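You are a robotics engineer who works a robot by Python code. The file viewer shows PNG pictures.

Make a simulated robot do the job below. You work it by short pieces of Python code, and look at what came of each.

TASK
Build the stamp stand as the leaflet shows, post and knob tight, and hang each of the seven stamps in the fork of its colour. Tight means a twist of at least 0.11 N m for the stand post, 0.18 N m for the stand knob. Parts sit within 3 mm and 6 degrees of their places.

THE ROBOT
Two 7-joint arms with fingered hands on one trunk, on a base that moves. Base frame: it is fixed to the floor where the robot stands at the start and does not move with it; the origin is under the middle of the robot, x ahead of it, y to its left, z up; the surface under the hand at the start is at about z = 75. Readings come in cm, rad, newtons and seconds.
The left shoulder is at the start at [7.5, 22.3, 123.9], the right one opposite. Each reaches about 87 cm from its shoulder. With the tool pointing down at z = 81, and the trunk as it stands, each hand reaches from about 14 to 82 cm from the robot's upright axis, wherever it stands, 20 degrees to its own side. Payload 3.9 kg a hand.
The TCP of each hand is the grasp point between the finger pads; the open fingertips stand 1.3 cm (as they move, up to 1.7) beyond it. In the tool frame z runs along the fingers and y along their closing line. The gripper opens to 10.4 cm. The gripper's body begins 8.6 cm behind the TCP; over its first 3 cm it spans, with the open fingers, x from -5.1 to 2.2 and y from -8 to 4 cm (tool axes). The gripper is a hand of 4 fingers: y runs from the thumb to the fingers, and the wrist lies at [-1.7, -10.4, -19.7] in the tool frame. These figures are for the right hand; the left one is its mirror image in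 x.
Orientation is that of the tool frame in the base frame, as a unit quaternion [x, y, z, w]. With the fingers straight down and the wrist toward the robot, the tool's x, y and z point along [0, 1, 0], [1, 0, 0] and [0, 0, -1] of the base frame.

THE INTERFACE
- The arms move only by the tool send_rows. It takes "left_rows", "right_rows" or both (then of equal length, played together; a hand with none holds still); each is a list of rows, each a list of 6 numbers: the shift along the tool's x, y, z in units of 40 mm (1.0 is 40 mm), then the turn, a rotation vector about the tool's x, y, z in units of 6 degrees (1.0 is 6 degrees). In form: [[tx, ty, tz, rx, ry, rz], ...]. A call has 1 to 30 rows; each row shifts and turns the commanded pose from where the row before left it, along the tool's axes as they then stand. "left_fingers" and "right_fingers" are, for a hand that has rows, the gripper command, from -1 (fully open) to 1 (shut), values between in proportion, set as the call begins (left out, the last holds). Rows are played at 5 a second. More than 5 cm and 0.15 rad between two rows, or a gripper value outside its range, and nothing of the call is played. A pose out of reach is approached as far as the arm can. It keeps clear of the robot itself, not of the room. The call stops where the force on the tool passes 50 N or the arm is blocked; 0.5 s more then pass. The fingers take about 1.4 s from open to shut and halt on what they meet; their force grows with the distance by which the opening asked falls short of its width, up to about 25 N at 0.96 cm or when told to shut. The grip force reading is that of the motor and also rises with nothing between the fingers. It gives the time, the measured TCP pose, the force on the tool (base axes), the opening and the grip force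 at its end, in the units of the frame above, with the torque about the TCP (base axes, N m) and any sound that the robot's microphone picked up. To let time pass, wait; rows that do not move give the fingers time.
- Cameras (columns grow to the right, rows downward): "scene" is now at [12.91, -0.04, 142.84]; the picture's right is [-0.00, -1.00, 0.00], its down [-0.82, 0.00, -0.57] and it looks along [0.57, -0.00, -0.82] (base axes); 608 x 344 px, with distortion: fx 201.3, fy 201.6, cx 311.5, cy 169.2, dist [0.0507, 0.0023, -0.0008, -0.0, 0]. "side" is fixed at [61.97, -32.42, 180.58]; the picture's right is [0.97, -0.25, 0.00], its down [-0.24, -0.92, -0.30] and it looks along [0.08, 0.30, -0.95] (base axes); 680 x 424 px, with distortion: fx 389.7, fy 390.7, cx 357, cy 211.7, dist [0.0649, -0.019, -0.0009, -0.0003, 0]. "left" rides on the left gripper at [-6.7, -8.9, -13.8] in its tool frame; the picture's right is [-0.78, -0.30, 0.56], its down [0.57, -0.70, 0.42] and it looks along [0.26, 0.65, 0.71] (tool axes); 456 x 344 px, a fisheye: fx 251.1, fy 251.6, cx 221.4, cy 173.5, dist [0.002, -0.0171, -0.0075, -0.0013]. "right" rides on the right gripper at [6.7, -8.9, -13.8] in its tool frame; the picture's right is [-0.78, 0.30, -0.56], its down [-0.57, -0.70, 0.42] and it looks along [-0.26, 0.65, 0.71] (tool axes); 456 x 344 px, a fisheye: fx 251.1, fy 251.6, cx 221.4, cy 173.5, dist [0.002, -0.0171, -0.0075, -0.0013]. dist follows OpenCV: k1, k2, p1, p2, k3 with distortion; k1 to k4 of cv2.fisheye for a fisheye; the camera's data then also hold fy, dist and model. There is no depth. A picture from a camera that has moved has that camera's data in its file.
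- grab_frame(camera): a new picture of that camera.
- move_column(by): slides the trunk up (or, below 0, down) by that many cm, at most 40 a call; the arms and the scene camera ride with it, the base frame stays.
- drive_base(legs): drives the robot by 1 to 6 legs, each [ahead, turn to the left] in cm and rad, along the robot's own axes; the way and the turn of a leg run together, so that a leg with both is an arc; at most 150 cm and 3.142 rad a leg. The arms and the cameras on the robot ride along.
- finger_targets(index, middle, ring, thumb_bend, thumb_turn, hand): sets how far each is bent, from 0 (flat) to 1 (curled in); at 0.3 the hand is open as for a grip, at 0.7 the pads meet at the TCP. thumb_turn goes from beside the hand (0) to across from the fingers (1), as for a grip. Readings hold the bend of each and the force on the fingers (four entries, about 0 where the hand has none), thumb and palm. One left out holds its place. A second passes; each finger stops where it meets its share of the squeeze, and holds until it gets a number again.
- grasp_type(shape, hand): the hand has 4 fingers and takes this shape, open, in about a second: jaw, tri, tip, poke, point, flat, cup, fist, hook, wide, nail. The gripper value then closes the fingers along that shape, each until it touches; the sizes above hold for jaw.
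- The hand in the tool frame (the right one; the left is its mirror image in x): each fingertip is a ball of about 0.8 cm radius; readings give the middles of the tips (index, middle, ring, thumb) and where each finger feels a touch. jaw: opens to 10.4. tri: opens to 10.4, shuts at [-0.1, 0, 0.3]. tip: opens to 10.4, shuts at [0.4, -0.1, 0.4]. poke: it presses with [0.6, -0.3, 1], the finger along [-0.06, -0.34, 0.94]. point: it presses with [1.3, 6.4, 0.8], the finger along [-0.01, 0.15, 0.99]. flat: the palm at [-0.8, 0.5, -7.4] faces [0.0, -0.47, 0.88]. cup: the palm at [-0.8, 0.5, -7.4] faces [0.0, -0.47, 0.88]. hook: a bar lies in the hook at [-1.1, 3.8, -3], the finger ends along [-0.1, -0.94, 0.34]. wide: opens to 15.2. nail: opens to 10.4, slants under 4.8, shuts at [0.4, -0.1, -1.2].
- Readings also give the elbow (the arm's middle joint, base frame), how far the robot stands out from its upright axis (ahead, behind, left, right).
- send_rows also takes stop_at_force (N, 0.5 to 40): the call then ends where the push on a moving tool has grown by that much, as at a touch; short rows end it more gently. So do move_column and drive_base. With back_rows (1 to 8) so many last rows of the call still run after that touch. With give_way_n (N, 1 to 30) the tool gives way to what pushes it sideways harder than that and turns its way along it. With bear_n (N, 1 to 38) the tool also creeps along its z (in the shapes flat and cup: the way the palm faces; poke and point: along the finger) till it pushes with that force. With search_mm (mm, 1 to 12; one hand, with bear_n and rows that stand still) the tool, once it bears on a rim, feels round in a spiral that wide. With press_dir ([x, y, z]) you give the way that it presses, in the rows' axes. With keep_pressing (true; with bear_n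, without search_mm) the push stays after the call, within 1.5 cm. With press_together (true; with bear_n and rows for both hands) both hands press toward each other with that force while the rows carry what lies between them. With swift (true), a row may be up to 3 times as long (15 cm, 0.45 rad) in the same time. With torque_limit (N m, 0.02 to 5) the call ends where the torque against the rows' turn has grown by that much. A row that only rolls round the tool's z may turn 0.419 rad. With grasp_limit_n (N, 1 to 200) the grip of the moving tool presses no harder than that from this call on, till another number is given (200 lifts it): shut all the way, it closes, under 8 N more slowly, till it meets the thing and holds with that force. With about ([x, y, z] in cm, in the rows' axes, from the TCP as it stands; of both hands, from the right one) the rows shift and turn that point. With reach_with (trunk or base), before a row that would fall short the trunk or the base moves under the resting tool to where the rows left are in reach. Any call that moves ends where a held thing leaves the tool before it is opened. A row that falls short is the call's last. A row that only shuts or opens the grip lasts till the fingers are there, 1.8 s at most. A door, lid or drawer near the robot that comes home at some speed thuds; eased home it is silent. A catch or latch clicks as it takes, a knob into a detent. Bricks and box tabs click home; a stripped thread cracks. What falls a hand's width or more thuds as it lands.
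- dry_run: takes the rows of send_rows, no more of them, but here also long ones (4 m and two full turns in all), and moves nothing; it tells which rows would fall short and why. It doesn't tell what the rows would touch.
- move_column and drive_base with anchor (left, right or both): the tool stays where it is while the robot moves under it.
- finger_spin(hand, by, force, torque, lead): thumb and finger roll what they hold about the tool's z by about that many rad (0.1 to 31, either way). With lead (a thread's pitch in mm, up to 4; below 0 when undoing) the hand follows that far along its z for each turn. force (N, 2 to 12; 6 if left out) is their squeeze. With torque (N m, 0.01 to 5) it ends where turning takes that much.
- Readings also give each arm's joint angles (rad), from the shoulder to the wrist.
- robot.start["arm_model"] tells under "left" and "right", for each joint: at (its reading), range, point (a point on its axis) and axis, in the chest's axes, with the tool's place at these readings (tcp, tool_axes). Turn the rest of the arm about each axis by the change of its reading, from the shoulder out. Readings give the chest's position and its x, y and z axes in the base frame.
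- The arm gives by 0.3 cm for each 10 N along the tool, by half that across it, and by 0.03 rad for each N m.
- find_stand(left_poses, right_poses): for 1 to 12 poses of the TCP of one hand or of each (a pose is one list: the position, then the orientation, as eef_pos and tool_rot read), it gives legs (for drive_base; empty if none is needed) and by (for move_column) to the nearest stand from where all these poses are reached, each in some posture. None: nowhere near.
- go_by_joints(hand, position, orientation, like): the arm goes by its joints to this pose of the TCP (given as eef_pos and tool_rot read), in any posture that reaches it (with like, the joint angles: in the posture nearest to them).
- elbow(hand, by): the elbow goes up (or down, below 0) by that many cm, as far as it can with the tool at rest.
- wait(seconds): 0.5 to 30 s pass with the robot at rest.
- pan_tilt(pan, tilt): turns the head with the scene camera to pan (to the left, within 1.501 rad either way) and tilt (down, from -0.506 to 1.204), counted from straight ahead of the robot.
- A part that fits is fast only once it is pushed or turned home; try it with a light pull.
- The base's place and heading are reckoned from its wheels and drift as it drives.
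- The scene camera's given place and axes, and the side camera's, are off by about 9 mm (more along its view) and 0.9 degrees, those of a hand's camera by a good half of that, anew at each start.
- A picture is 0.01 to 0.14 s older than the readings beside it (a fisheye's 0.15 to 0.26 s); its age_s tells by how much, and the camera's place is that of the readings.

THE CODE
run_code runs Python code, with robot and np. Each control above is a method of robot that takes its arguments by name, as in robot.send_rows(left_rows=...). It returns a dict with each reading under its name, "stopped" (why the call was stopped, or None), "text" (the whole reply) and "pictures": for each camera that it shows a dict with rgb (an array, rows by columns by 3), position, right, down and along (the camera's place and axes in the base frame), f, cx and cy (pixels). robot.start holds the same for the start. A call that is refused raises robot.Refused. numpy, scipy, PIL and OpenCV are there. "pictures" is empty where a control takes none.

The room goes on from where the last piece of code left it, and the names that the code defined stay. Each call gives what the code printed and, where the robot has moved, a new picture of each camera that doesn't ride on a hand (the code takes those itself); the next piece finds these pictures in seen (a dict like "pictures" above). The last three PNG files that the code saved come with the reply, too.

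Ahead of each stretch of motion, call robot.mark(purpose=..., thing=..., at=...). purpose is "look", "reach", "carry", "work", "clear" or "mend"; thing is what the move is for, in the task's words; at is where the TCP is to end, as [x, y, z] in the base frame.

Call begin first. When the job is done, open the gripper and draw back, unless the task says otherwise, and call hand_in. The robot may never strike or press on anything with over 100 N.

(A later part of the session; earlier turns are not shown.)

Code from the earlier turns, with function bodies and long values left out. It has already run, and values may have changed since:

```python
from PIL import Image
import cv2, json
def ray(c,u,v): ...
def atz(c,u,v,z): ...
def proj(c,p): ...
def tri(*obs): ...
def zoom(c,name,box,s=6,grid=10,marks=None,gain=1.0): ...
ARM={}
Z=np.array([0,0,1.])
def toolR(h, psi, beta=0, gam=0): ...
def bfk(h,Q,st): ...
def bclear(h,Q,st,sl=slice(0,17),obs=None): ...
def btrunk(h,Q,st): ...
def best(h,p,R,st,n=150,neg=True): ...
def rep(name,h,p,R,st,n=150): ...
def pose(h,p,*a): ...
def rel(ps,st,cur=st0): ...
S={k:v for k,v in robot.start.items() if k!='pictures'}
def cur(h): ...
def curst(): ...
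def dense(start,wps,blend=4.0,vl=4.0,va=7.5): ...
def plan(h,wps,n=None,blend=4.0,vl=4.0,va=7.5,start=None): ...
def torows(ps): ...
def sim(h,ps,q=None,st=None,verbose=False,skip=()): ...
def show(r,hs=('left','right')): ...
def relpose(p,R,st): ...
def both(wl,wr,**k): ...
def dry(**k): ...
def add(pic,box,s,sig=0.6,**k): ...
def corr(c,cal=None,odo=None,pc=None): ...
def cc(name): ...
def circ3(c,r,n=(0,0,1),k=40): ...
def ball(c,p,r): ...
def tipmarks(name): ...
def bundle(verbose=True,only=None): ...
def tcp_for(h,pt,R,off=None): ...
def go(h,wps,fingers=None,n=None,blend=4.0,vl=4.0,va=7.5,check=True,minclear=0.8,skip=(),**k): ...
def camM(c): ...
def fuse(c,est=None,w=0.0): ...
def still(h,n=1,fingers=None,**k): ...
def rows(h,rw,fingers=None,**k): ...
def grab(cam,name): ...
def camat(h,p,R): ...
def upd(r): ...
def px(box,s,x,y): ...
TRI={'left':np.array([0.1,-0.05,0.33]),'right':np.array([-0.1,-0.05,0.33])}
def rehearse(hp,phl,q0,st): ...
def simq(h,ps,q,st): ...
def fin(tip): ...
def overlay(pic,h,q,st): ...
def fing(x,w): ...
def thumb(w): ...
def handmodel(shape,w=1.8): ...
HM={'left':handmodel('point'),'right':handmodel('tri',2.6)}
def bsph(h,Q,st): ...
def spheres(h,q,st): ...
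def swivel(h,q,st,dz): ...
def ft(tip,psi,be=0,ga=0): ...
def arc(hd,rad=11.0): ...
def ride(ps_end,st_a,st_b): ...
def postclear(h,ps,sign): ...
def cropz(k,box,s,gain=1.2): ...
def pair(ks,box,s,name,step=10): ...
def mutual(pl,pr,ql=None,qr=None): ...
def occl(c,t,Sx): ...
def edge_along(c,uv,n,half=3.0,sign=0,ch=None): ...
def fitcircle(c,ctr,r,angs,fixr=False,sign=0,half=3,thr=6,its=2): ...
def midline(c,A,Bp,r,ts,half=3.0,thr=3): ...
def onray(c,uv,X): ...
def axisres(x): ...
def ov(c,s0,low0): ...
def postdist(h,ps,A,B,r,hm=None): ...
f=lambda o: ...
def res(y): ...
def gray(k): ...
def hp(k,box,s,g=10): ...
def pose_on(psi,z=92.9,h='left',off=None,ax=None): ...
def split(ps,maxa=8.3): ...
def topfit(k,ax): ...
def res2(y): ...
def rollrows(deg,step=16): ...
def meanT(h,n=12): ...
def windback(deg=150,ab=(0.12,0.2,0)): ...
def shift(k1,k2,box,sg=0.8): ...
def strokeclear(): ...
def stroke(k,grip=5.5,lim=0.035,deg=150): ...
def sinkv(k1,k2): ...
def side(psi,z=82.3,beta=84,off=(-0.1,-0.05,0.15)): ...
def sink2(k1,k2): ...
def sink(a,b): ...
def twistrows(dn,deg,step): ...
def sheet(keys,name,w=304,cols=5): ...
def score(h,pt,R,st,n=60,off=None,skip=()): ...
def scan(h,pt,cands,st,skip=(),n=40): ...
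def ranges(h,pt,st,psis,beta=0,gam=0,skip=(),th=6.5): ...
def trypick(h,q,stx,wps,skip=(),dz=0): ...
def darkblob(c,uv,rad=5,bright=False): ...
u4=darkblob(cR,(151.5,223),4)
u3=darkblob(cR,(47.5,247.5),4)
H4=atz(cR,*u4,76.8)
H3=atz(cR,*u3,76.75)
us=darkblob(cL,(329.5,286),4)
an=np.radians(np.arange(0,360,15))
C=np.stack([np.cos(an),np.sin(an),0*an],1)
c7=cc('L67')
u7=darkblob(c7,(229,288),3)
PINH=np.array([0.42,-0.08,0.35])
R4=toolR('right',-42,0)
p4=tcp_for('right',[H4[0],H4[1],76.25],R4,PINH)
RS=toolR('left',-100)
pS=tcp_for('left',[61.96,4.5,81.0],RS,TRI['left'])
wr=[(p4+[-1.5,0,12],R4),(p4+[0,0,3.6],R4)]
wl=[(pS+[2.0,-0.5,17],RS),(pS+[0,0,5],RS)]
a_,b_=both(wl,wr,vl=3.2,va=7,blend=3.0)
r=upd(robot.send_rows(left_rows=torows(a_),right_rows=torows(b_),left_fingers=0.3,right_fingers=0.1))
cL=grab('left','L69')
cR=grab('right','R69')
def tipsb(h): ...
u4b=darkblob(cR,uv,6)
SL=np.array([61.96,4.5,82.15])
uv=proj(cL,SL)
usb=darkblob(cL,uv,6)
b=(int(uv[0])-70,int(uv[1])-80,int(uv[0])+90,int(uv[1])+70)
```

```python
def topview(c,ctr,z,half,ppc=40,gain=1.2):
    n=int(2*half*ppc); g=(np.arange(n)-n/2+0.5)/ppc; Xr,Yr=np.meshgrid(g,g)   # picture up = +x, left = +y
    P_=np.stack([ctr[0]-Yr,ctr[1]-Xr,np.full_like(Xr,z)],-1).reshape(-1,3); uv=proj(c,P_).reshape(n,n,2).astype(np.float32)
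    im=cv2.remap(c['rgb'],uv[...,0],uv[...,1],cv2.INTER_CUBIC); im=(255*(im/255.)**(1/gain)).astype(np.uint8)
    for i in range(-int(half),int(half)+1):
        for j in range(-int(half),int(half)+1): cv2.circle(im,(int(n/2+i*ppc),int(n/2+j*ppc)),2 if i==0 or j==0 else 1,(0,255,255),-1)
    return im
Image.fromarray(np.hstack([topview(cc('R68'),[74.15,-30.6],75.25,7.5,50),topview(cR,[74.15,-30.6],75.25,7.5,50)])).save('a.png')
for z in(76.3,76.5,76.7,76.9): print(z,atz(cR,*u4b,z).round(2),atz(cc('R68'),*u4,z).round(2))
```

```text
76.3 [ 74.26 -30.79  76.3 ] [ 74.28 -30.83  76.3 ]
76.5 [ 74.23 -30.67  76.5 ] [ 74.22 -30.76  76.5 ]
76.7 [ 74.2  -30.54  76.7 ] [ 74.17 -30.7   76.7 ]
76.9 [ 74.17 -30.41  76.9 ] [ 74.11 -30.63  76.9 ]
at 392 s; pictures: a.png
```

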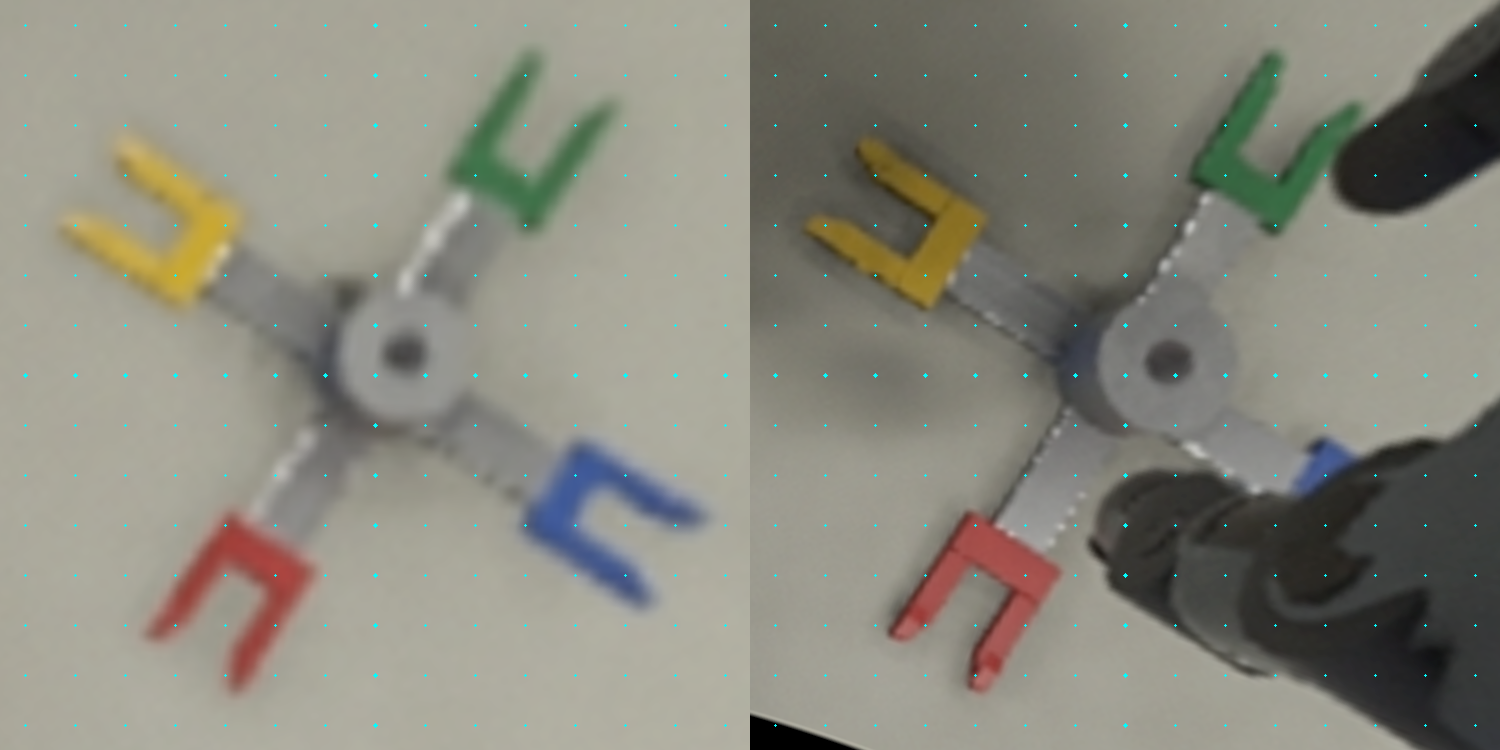

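```python
H4=np.array([74.19,-30.6,76.6])
qr=np.array(S['right_joint angles']); stx=curst()
cL8=cc('L68'); cC=grab('scene','C69'); cS=grab('side','S69')
for psi in(-26,-22,-18,-14):
    R4=toolR('right',psi,0); p4=tcp_for('right',[H4[0],H4[1],76.0],R4,PINH)
    q4,txt=trypick('right',qr,stx,[(p4+[0,0,2.2],R4),(p4,R4)],('table',)); print(psi,txt)
print(ARM['right'].keys()); Sp,Nn=spheres('right',q4,stx); print(Sp[5:17].round(1))
zoom(cS,'a.png',(200,250,440,424),4,marks=proj(cS,spheres('right',qr,stx)[0][5:17,:3]))
```

```text
-26 (3.0, 'post', 'fore') margin (0.83, 2) err 0.0 q4min 0.94 elb [ 31. -34. 105.]
-22 (2.5, 'post', 'fore') margin (0.83, 2) err 0.0 q4min 0.96 elb [ 31. -34. 106.]
-18 (2.2, 'post', 'fore') margin (0.84, 2) err 0.0 q4min 0.97 elb [ 31. -35. 106.]
-14 (1.8, 'post', 'fore') margin (0.83, 2) err 0.0 q4min 0.98 elb [ 30. -35. 106.]
dict_keys(['at', 'rng', 'pt', 'ax', 'tcp', 'R', 'fend'])
[[ 60.7 -25.6  93.    4.1]
 [ 57.5 -26.9  94.2   4.1]
 [ 54.3 -28.2  95.4   4.1]
 [ 51.1 -29.5  96.6   4.1]
 [ 47.8 -30.8  97.8   4.1]
 [ 44.6 -32.   99.1   4.1]
 [ 41.4 -33.3 100.3   4.1]
 [ 38.2 -34.6 101.5   4.5]
 [ 35.  -35.9 102.7   4.5]
 [ 31.8 -37.2 103.9   4.5]
 [ 63.6 -30.1  96.    5. ]
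 [ 66.8 -30.9  91.6   4. ]]
at 392 s; pictures: a.png
```

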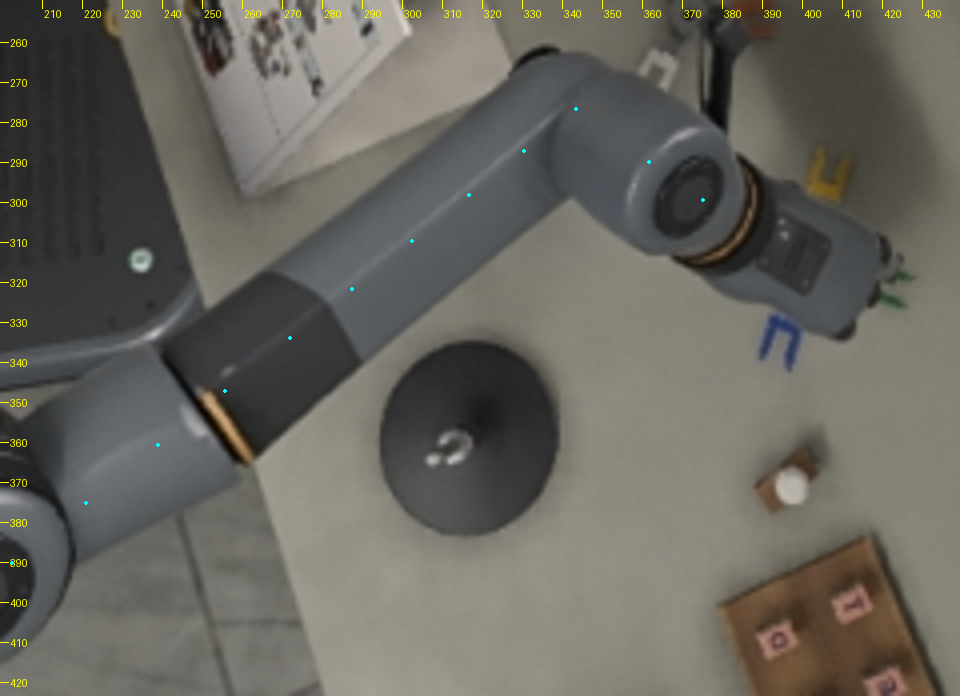

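```python
R4=toolR('right',-18,0); p4=tcp_for('right',[H4[0],H4[1],76.0],R4,PINH)
r=go('right',[(p4+[0,0,1.6],R4),(p4,R4)],fingers=0.2,vl=1.0,va=7,blend=0.6,skip=('table',),stop_at_force=4)
cR=grab('right','R70'); p,R=cur('right')
uv=proj(cR,H4); u4c=darkblob(cR,uv,6); Hc=atz(cR,*u4c,76.6); print(uv,u4c,Hc,'in tool',R.T@(Hc-cR['tool'][0]),S['right_fingertips'])
b=(int(uv[0])-80,int(uv[1])-80,int(uv[0])+70,int(uv[1])+70)
zoom(cR,'a.png',b,5.5,marks=np.vstack([proj(cR,Hc+1.3*C),proj(cR,tipsb('right')[[0,3]])]),gain=1.3)
```

```text
clear (2.2, 'post', 'fore')
t 394.0 stopped None
right [ 74.04 -31.07  76.38] psi -18.5 z [-0.004 -0.001 -1.   ] F [0.4, 0.7, 0.0] T [-0.02, -0.04, 0.01] w 4.24 gf 0.1 ff [0.0, 0.1, 0.0, 0.1, 0.0, 0.0]
   q [ 0.7    0.471 -0.874  0.951  0.332 -0.801  1.004] elb [30.41, -34.43, 106.1] (1.6, 'table', 'hand17') chest z 124.3
   right joints allow a turn about the tool's z of : [0.698, -0.698]
[223.52189104 214.51677322] [223.26819923 215.40229885] [ 74.12446467 -30.58301003  76.6       ] in tool [ 0.59346214 -0.04858086 -0.24909044] [[0.91, 2.65, 0.39], [-1.11, -0.26, -4.51], [-3.02, -0.69, -5.37], [0.03, -2.86, 0.29]]
at 394 s; pictures: scene, side, a.png
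```

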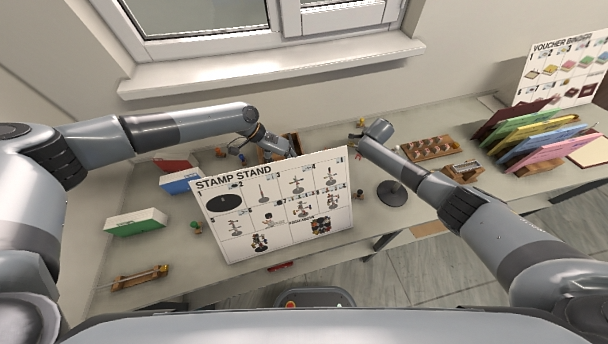

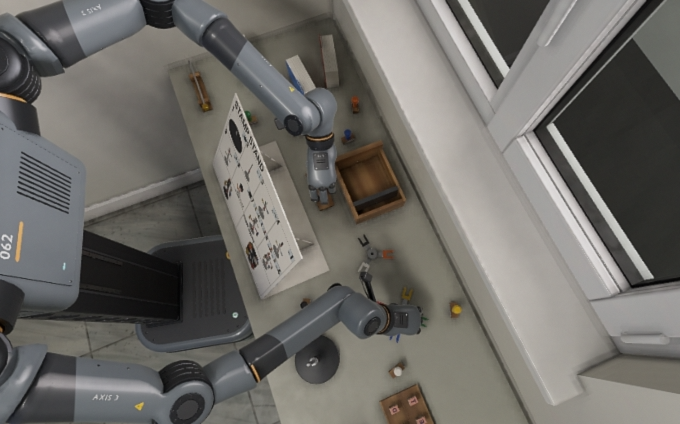

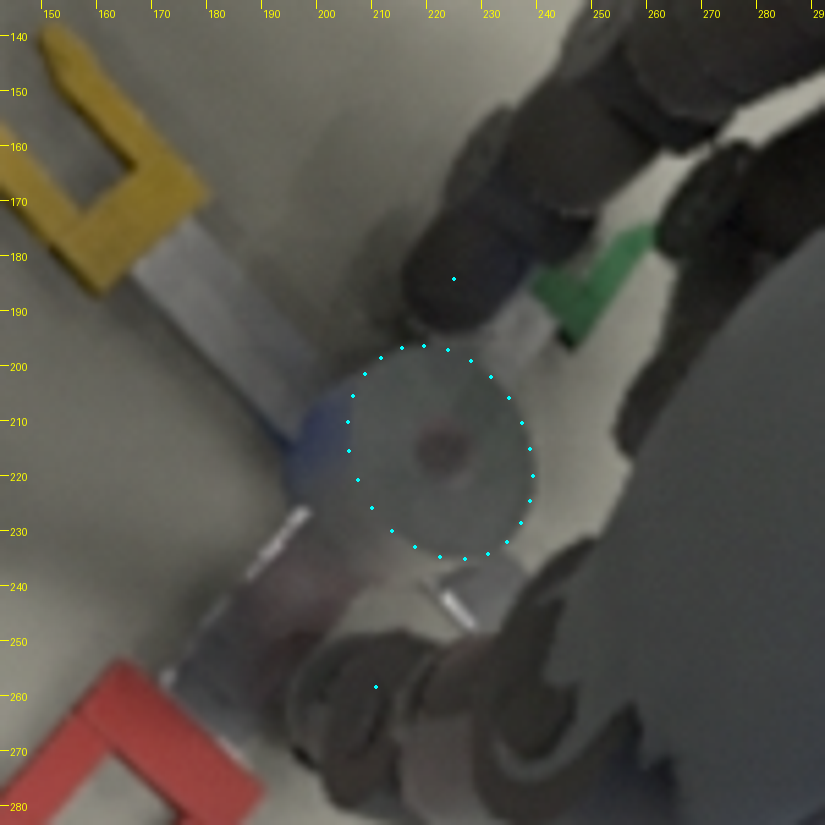

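```python
pS=tcp_for('left',[61.9,4.5,80.9],RS,[0.1,0.08,0.33])
a_=plan('left',[(pS,RS)],vl=1.2); print(len(a_))
r=upd(robot.send_rows(left_rows=torows(a_),right_rows=[[0]*6]*(len(a_)-1),right_fingers=1.0,grasp_limit_n=8)); show(r)
print(S['right_fingertips'],S.get('right_touch'))
cR=grab('right','R71'); cL=grab('left','L71')
uv=proj(cR,H4); u4c=darkblob(cR,uv,6); Hc=atz(cR,*u4c,76.6); print(uv,u4c,Hc,'in tool',cur('right')[1].T@(Hc-cR['tool'][0]))
b=(int(uv[0])-80,int(uv[1])-80,int(uv[0])+70,int(uv[1])+70)
zoom(cR,'a.png',b,5.5,marks=np.vstack([proj(cR,Hc+1.3*C),proj(cR,tipsb('right')[[0,3]])]),gain=1.5)
SL=np.array([61.9,4.5,82.1]); uv=proj(cL,SL); b=(int(uv[0])-60,int(uv[1])-70,int(uv[0])+90,int(uv[1])+80)
zoom(cL,'b.png',b,5.5,marks=np.vstack([proj(cL,SL+0.875*C),proj(cL,tipsb('left')[[0,1,3]])]),gain=1.6)
```

```text
7
t 395.7 stopped None
left [61.93  4.49 81.37] psi -100.2 z [ 0.003  0.006 -1.   ] F [-0.6, -0.9, 0.7] T [-0.01, 0.0, -0.02] w 3.65 gf 0.1 ff [0.0, 0.1, 0.0, 0.1, 0.1, 0.0]
   q [ 1.052  0.874 -1.388  1.463  1.986 -0.826 -1.164] elb [41.3, 33.98, 117.59] (2.2, 'sleeve', 'hand18') chest z 124.3
right [ 74.04 -31.09  76.37] psi -18.5 z [-0.004 -0.001 -1.   ] F [-0.2, -0.7, 0.6] T [0.01, -0.04, -0.03] w 2.25 gf 8.6 ff [7.1, 0.0, 0.0, 0.1, 7.1, 0.1]
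   q [ 0.7    0.471 -0.874  0.949  0.332 -0.799  1.004] elb [30.41, -34.43, 106.1] (1.5, 'table', 'hand17') chest z 124.3
   right_touch : [[0.75, 1.33, 0.55], None, None, [-0.02, -1.13, 0.4]]
   left joints allow a turn about the tool's z of : [2.269, -0.349]
   right joints allow a turn about the tool's z of : [0.698, -0.698]
[[0.8, 1.84, 0.39], [-1.1, -0.36, -4.85], [-3.02, -0.71, -5.52], [-0.09, -1.85, 0.28]] [[0.75, 1.33, 0.55], None, None, [-0.02, -1.13, 0.4]]
[223.42293123 214.47331606] [225.76987718 217.62766645] [ 74.02016814 -30.78846327  76.6       ] in tool [ 0.37812554 -0.0909092  -0.25912867]
at 396 s; pictures: scene, side, a.png, b.png
```

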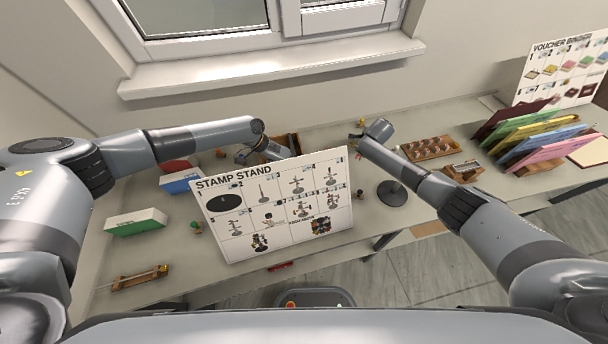

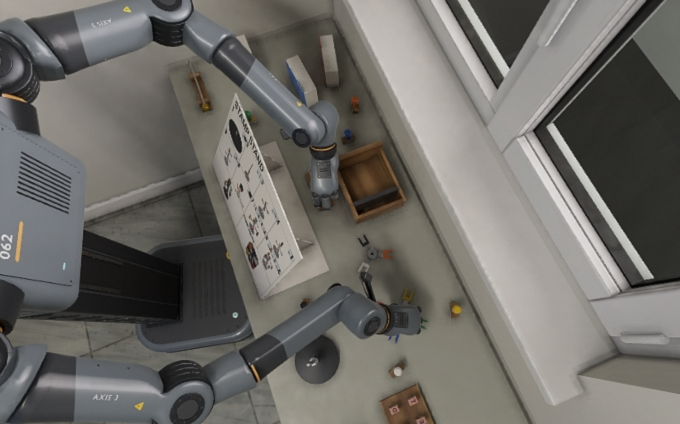

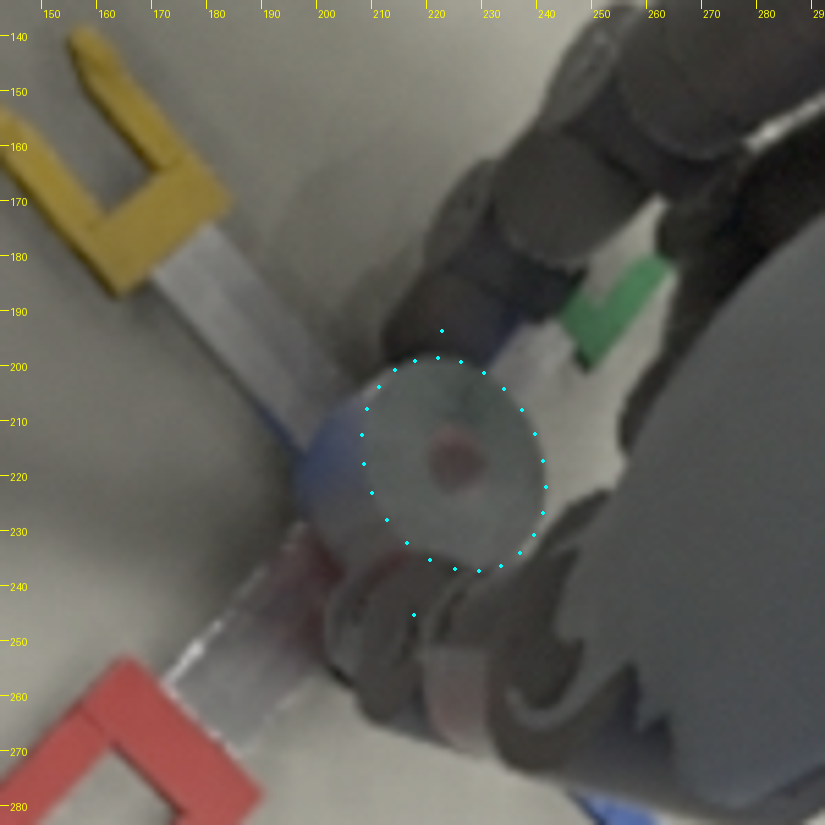

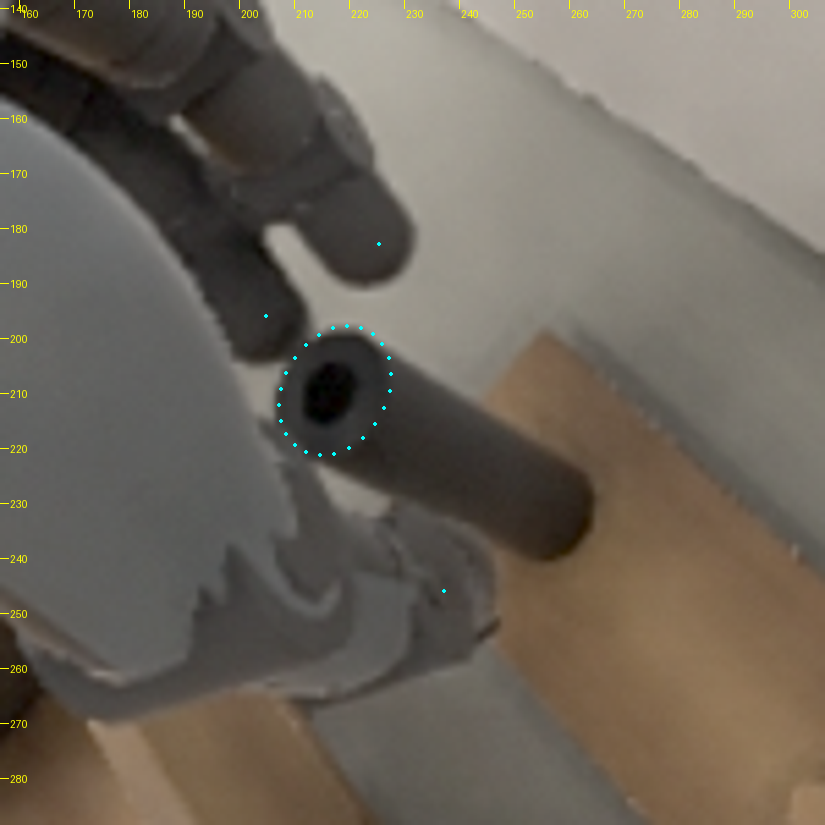

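```python
robot.mark(purpose='carry',thing='four-fork star',at=[50.5,-36.0,96.5])
p,R=cur('right'); b_=plan('right',[(p+[0,0,4.5],R)],vl=0.9); n=len(b_)-1
r=upd(robot.send_rows(right_rows=torows(b_),left_rows=[[0]*6]*n,left_fingers=1.0,grasp_limit_n=8)); show(r)
print(S['right_fingertips'],S.get('right_touch'),S['left_fingertips'],S.get('left_touch'))
cR=grab('right','R72'); cL=grab('left','L72')
pair(['R71','R72'],(120,120,300,300),4.5,'a.png'); pair(['L71','L72'],(170,150,290,270),6,'b.png')
```

```text
t 397.4 stopped None
left [62.13  4.37 81.34] psi -100.2 z [ 0.003  0.006 -1.   ] F [-0.6, -0.2, 0.2] T [0.02, 0.02, -0.03] w 0.93 gf 4.4 ff [3.2, 1.6, 0.1, 0.0, 4.6, 0.1]
   q [ 1.054  0.873 -1.388  1.461  1.988 -0.826 -1.164] elb [41.3, 33.98, 117.59] (2.2, 'sleeve', 'hand18') chest z 124.29
right [ 74.22 -31.29  80.77] psi -18.5 z [-0.003 -0.002 -1.   ] F [-0.8, -0.5, -0.6] T [0.01, -0.02, -0.03] w 1.93 gf 7.8 ff [7.5, 0.0, 0.0, 0.1, 8.1, 0.0]
   q [ 0.707  0.553 -0.855  1.119  0.377 -0.92   0.995] elb [30.34, -36.65, 107.0] (3.4, 'post', 'fore') chest z 124.29
   left_touch : [[-0.49, 0.71, 0.42], [0.72, 0.28, 0.38], None, [0.06, -0.87, 0.35]]
   right_touch : [[0.69, 1.3, 0.59], None, None, [0.0, -1.26, 0.48]]
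   left joints allow a turn about the tool's z of : [2.269, -0.349]
   right joints allow a turn about the tool's z of : [1.047, -1.047]
[[0.79, 1.76, 0.44], [-1.02, -0.27, -5.76], [-3.0, -0.44, -6.4], [-0.09, -1.85, 0.28]] [[0.69, 1.3, 0.59], None, None, [0.0, -1.26, 0.48]] [[-0.79, 1.14, 0.36], [1.11, 0.82, 0.41], [3.05, -0.76, -5.58], [0.07, -1.62, 0.3]] [[-0.49, 0.71, 0.42], [0.72, 0.28, 0.38], None, [0.06, -0.87, 0.35]]
at 397 s; pictures: scene, side, a.png, b.png
```

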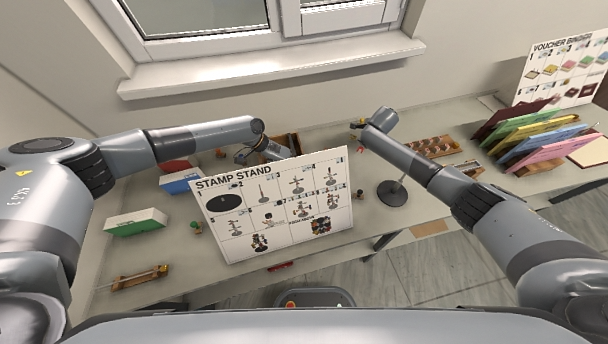

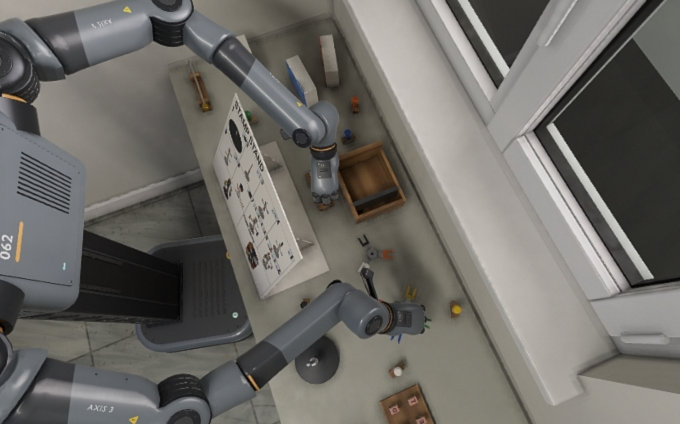

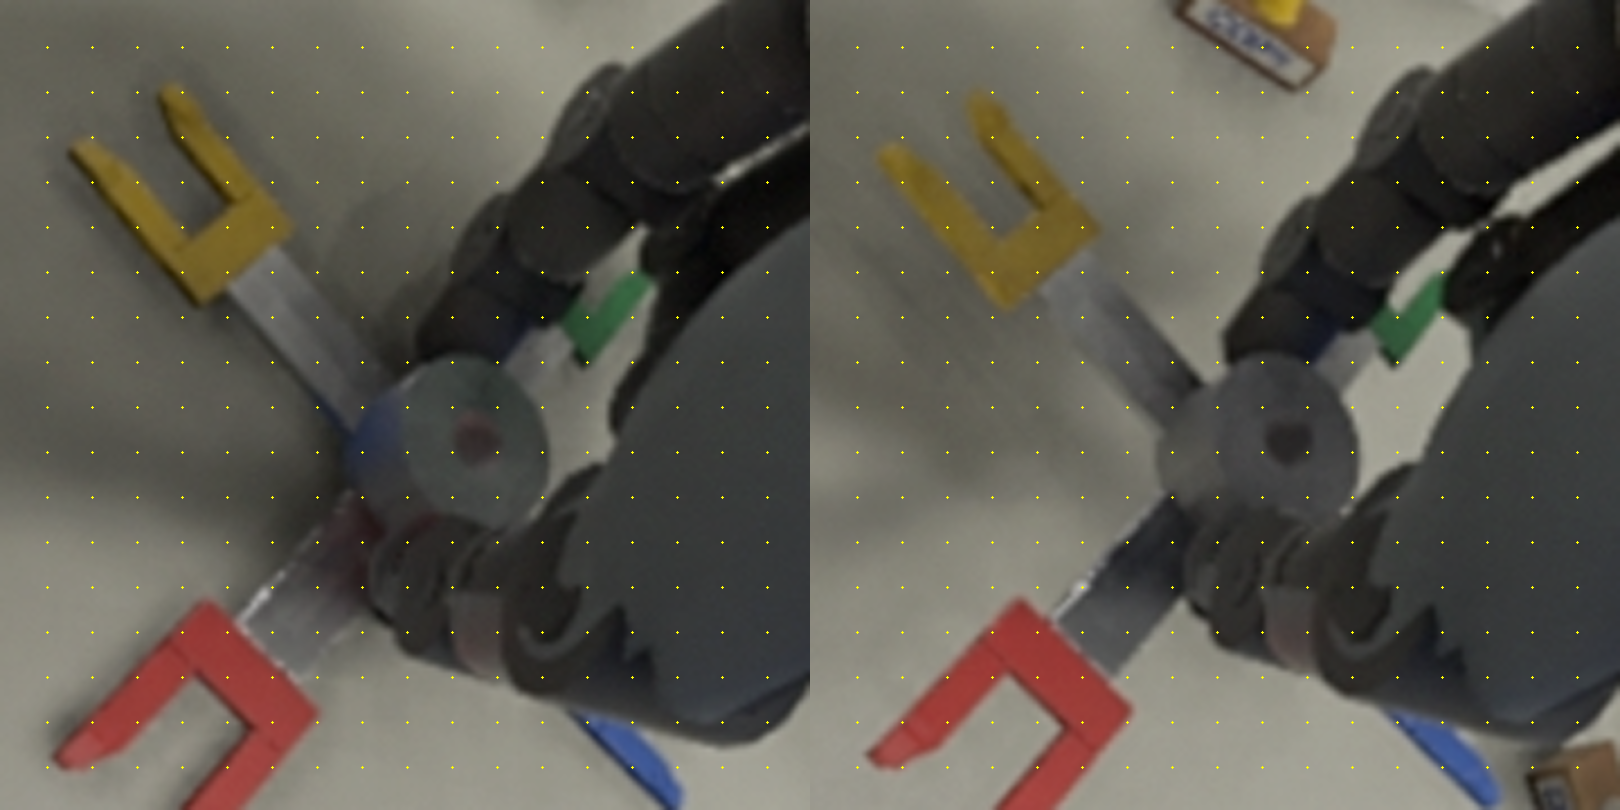

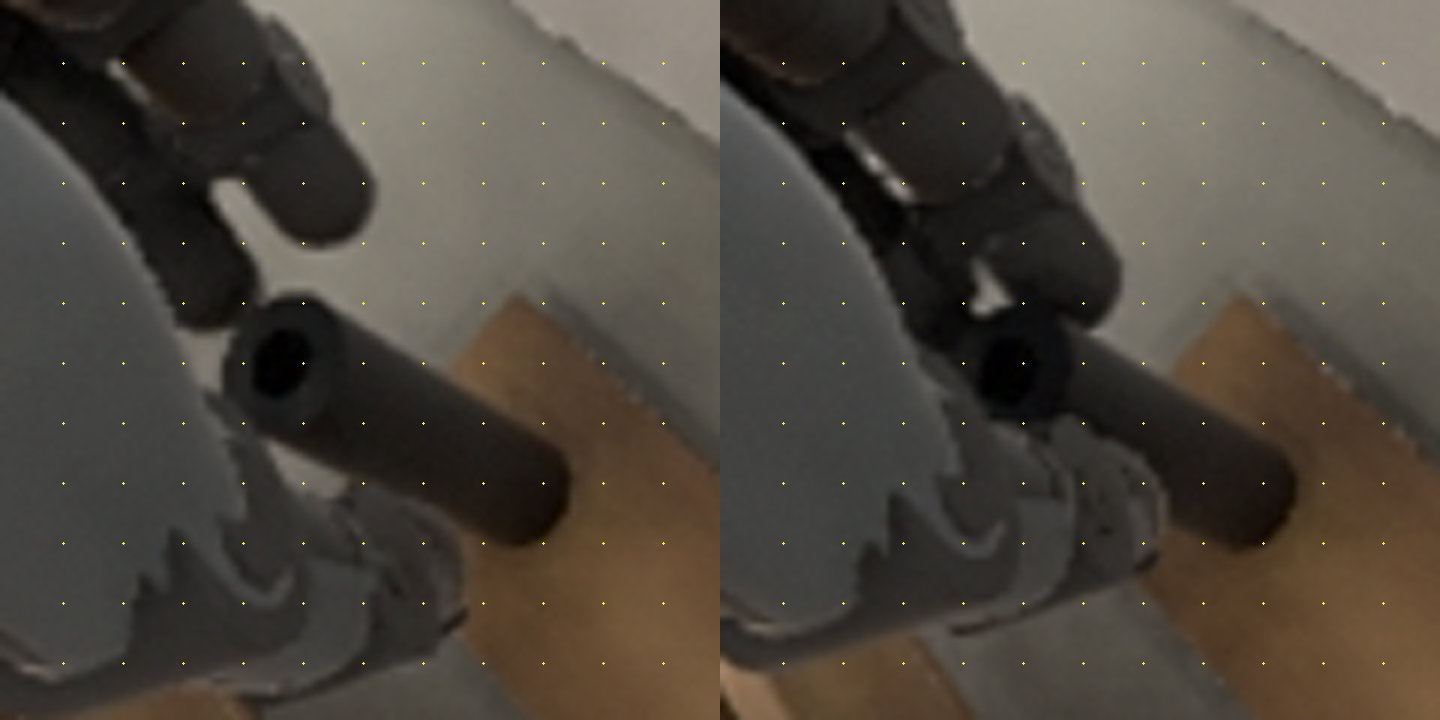

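```python
HUBT=np.array([0.38,-0.09,-0.26]); HUBB=np.array([0.38,-0.09,1.35])
POST=np.array([50.55,-35.95,94.7])
HM['right']=handmodel('tip',2.6); qr=np.array(S['right_joint angles']); stx=curst(); p,R=cur('right')
for ps_ in(-18,-40,-60):
    Rp=toolR('right',ps_); pp=POST+[0,0,3.0]-Rp@HUBB; Rq=toolR('right',ps_,22); pq=tcp_for('right',[50.55,-35.95,84.9],Rq,PINH)
    q1,t1=trypick('right',qr,stx,[(p+[-2,-0.5,10],R),(pp+[11,2,1],toolR('right',(ps_-18)/2)),(pp,Rp)],('table','post')); print(ps_,t1,q1.round(2))
    q2,t2=trypick('right',q1,stx,[(pp-[0,0,7],Rp),(pq+[0,0,4],Rq),(pq,Rq)],('table','post')); print('    ',t2,q2.round(2))
# post top from the pictures of this stance
c8=cc('L68'); zoom(c8,'a.png',(215,55,305,150),9,marks=proj(c8,np.array([[50.55,-35.95,z] for z in(76,84,94.7)])))
cC=grab('scene','C72'); zoom(cC,'b.png',(365,140,435,215),11,marks=proj(cC,np.array([[50.55,-35.95,z] for z in(76,84,94.7)])))
```

```text
-18 (6.7, 'leaflet', 'fore') margin (0.12, 4) err 0.0 q4min 1.21 elb [  9. -51. 114.] [-0.05  1.24 -0.21  2.39  0.6  -1.31  1.08]
     (9.6, 'plate', 'hand19') margin (0.14, 4) err 0.0 q4min 2.10 elb [  4. -47. 109.] [-0.28  1.04 -0.28  2.1   0.56 -0.69  1.  ]
-40 (6.7, 'leaflet', 'fore') margin (0.14, 4) err 0.0 q4min 1.20 elb [ 13. -49. 111.] [ 0.1   1.1  -0.36  2.38  0.42 -1.66  1.4 ]
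     (9.6, 'plate', 'hand19') margin (0.16, 4) err 0.0 q4min 2.14 elb [  3. -46. 107.] [-0.29  0.95 -0.37  2.14  0.11 -0.91  1.55]
-60 (6.7, 'leaflet', 'fore') margin (0.04, 6) err 0.0 q4min 1.20 elb [ 16. -47. 107.] [ 0.23  0.94 -0.45  2.3   0.32 -1.96  1.64]
     (9.3, 'leaflet', 'hand0') margin (0.09, 6) err 0.0 q4min 2.14 elb [  5. -45. 105.] [-0.2   0.91 -0.51  2.14 -0.08 -1.21  1.95]
at 397 s; pictures: a.png, b.png
```

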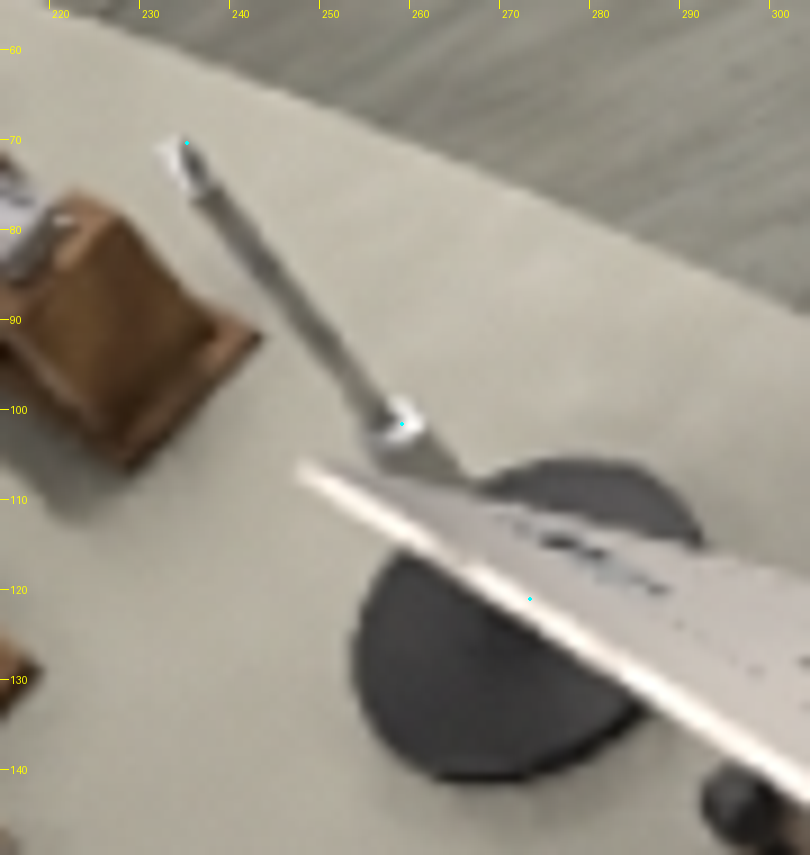

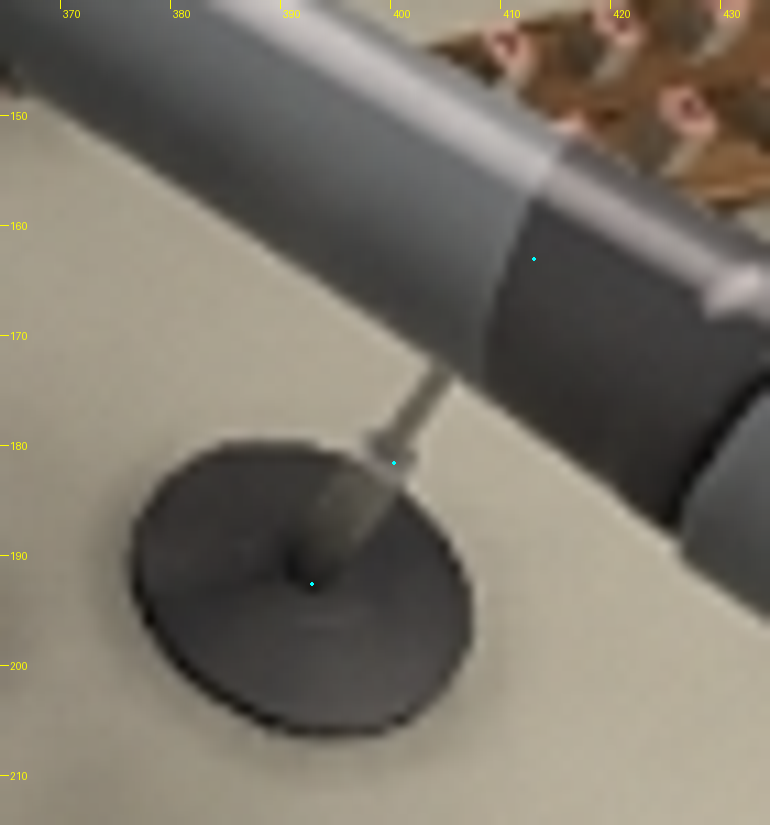

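```python
POST=np.array([50.7,-35.9,94.7])
Rp=toolR('right',-35); pp=POST+[0,0,2.5]-Rp@HUBB
wr=[(p+[-2,-0.5,11],R),(pp+[11,2,1.2],toolR('right',-27)),(pp,Rp)]
pl,Rl=cur('left'); wl=[(pl+[0,0,7],Rl)]
b_=plan('right',wr,vl=1.9,va=3,blend=4); n=len(b_)-1; a_=plan('left',wl,n=12,vl=1.0); a_=a_+[a_[-1]]*(n-12); print(n)
sim('right',b_,skip=('table','post')); sim('left',a_,skip=('sleeve',)); mutual(a_,b_)
print('star bottom z vs distance to post',[(round(np.linalg.norm((p_+R_@HUBB)[:2]-POST[:2]),1),round((p_+R_@HUBB)[2],1)) for p_,R_ in b_[8:]])
r=upd(robot.send_rows(left_rows=torows(a_),right_rows=torows(b_))); show(r)
cR=grab('right','R73'); cL=grab('left','L73')
mk=proj(cR,np.array([[POST[0],POST[1],z] for z in(76.2,83.9,93.5,94.7)])); print(mk)
zoom(cR,'a.png',(100,150,290,344),4.6,marks=mk,gain=1.3); pair(['L72','L73'],(170,150,290,270),6,'b.png')
```

```text
20
right sim: rows 20 maxerr 0.0 worst (6.7, 'leaflet', 'fore') at 2 end q [ 0.07  1.12 -0.34  2.38  0.44 -1.57  1.33] elb [ 12. -49. 111.] minmargin (0.14, 4)
left sim: rows 20 maxerr 0.01 worst (2.8, 'drawer', 'hand11') at 0 end q [ 1.15  0.99 -1.36  1.62  2.01 -0.88 -1.05] elb [ 41.  36. 121.] minmargin (0.85, 5)
mutual (20.3, 0, 'hand8', 'hand0')
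star bottom z vs distance to post [(np.float64(19.5), np.float64(92.2)), (np.float64(18.1), np.float64(93.3)), (np.float64(16.6), np.float64(94.4)), (np.float64(15.0), np.float64(95.5)), (np.float64(13.5), np.float64(96.6)), (np.float64(11.9), np.float64(97.3)), (np.float64(10.2), np.float64(97.8)), (np.float64(8.4), np.float64(98.0)), (np.float64(6.6), np.float64(97.9)), (np.float64(4.7), np.float64(97.7)), (np.float64(2.8), np.float64(97.5)), (np.float64(0.9), np.float64(97.3)), (np.float64(0.0), np.float64(97.2))]
t 401.9 stopped None
left [62.05  4.47 88.29] psi -100.2 z [ 0.003  0.006 -1.   ] F [0.8, 0.3, 0.5] T [0.01, 0.02, 0.01] w 0.9 gf 4.7 ff [3.9, 1.9, 0.1, 0.0, 5.5, 0.0]
   q [ 1.15   0.991 -1.372  1.613  2.018 -0.874 -1.061] elb [41.21, 35.8, 121.57] (4.8, 'leaflet', 'hand0') chest z 124.26
right [ 50.54 -36.59  98.38] psi -34.9 z [ 0.006  0.005 -1.   ] F [0.1, 0.8, -1.1] T [0.01, 0.0, -0.02] w 1.89 gf 8.3 ff [7.6, 0.1, 0.0, 0.0, 7.7, 0.0]
   q [ 0.054  1.136 -0.335  2.374  0.445 -1.548  1.337] elb [11.24, -49.89, 111.48] (4.8, 'post', 'hand19') chest z 124.26
   left_touch : [[-0.41, 0.7, 0.45], [0.77, 0.37, 0.43], None, [-0.07, -0.9, 0.32]]
   right_touch : [[0.68, 1.26, 0.52], None, None, [0.0, -1.28, 0.38]]
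   left joints allow a turn about the tool's z of : [2.443, -0.349]
   right joints allow a turn about the tool's z of : [1.396, -4.363]
[[131.50435755 262.20013363]
 [147.96775031 254.05199507]
 [184.74909436 235.25049687]
 [191.62394    231.6478279 ]]
at 402 s; pictures: scene, side, a.png, b.png
```

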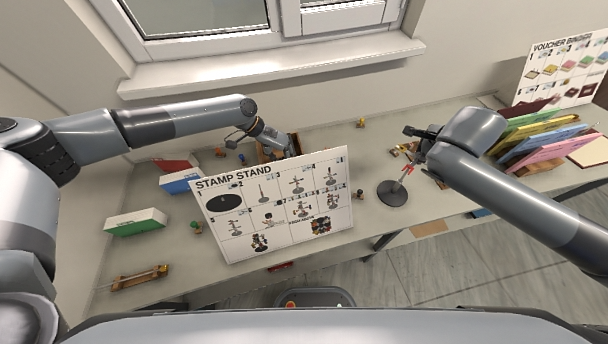

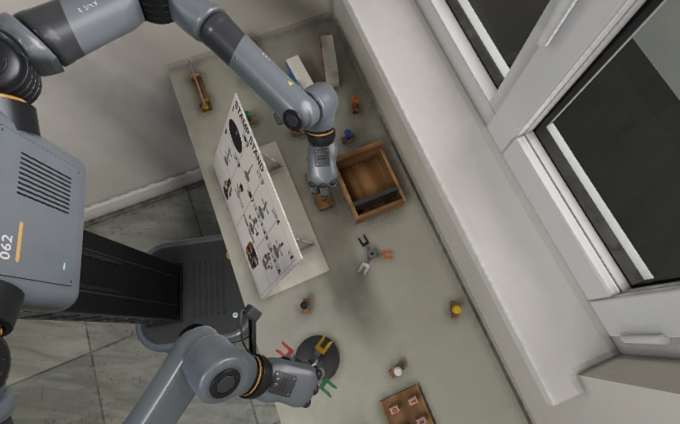

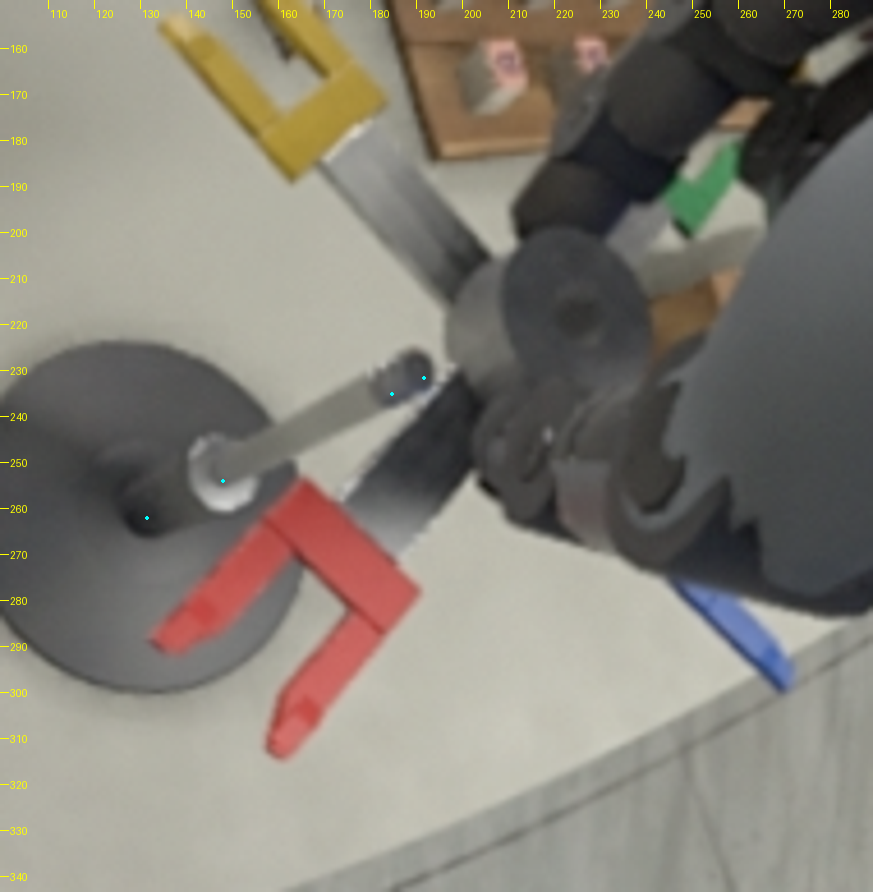

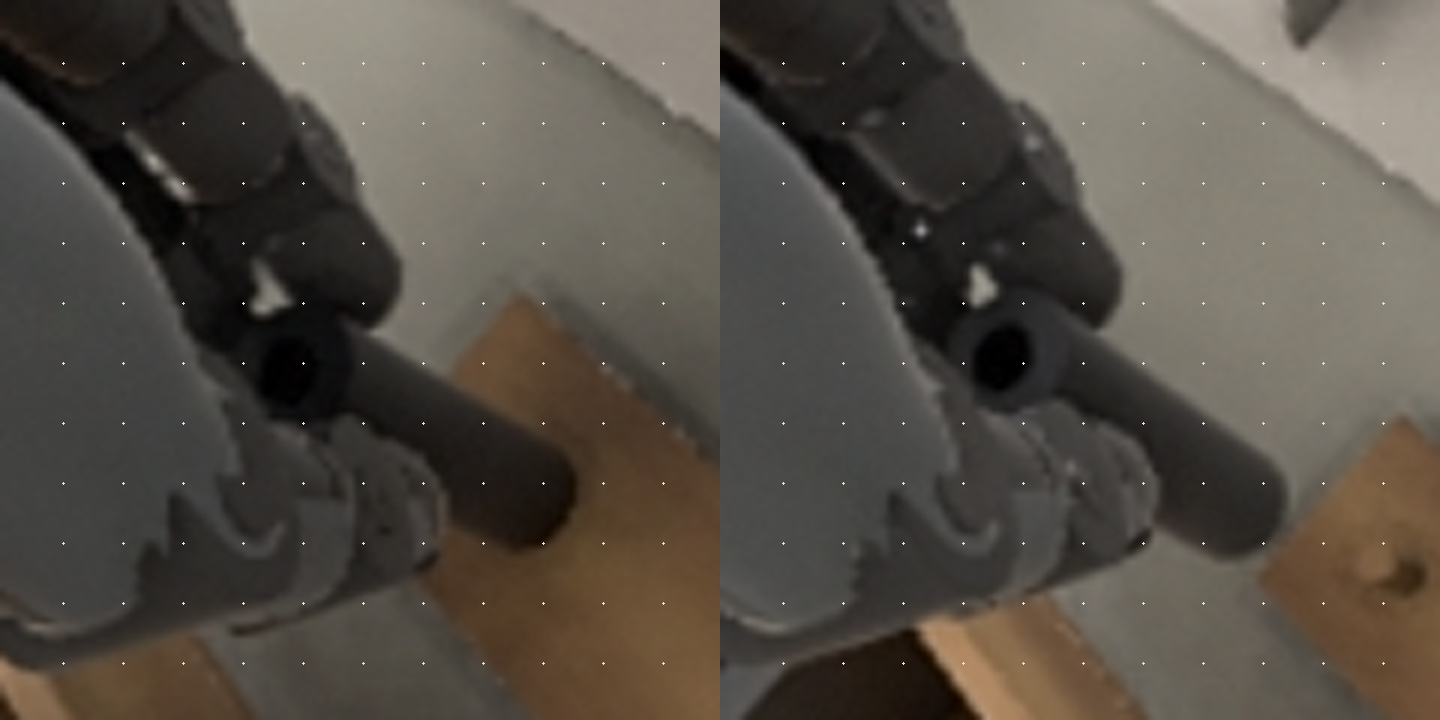

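```python
xp,E,e=fitcircle(cR,np.array([50.8,-35.8,75.5]),5.68,np.arange(0,360,5),half=4,thr=10,its=3); print('plate',xp,e,len(E))
m,Em=midline(cR,np.r_[50.85,-35.75,85],np.r_[50.85,-35.75,94],0.4,np.arange(2.5,8.1,0.4),half=3.5); print(m[:,3].round(2))
for mm_ in m[[0,len(m)//2,-1]]:
    n_=np.cross(Z,mm_[:3]); n_/=np.linalg.norm(n_); print('lateral off of plate centre',round(n_@(np.r_[xp[:2],80]-cR['position']),3),n_.round(2))
ctr=np.r_[xp[:2]]
mk=np.vstack([proj(cR,np.r_[ctr,83.9]+0.9*C),proj(cR,np.r_[ctr,94.7]+0.39*C[::2]),proj(cR,np.r_[ctr,93.5]+0.4*C[::2]),E[:,:2]])
zoom(cR,'a.png',(130,210,210,275),12,marks=mk,gain=1.3)
uh=darkblob(cR,(225,218),6); pT,RT=cR['tool']; o_,d_=ray(cR,*uh); o_=RT.T@(o_-pT); d_=RT.T@d_
for z in(-0.26,-0.2,-0.1): print('hub hole in tool',o_+d_*(z-o_[2])/d_[2])
print('post in tool',RT.T@(np.r_[ctr,94.7]-pT),pT)
```

```text
plate [ 50.87252511 -35.92314685   5.6588571 ] 0.009579682619428542 66
[0.83 0.84 0.84 0.92 0.76 0.75 0.76 0.76 0.76 0.75 0.74 0.75 0.75 0.76]
lateral off of plate centre -0.01 [ 0.93  0.37 -0.  ]
lateral off of plate centre -0.015 [ 0.93  0.37 -0.  ]
lateral off of plate centre -0.011 [ 0.93  0.37 -0.  ]
hub hole in tool [ 0.39591611 -0.15801273 -0.26      ]
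hub hole in tool [ 0.36650986 -0.11798258 -0.2       ]
hub hole in tool [ 0.31749944 -0.05126566 -0.1       ]
post in tool [ 0.79245927 -0.05312978  3.75545657] [ 50.43994147 -36.62235343  98.4494333 ]
at 402 s; pictures: a.png
```

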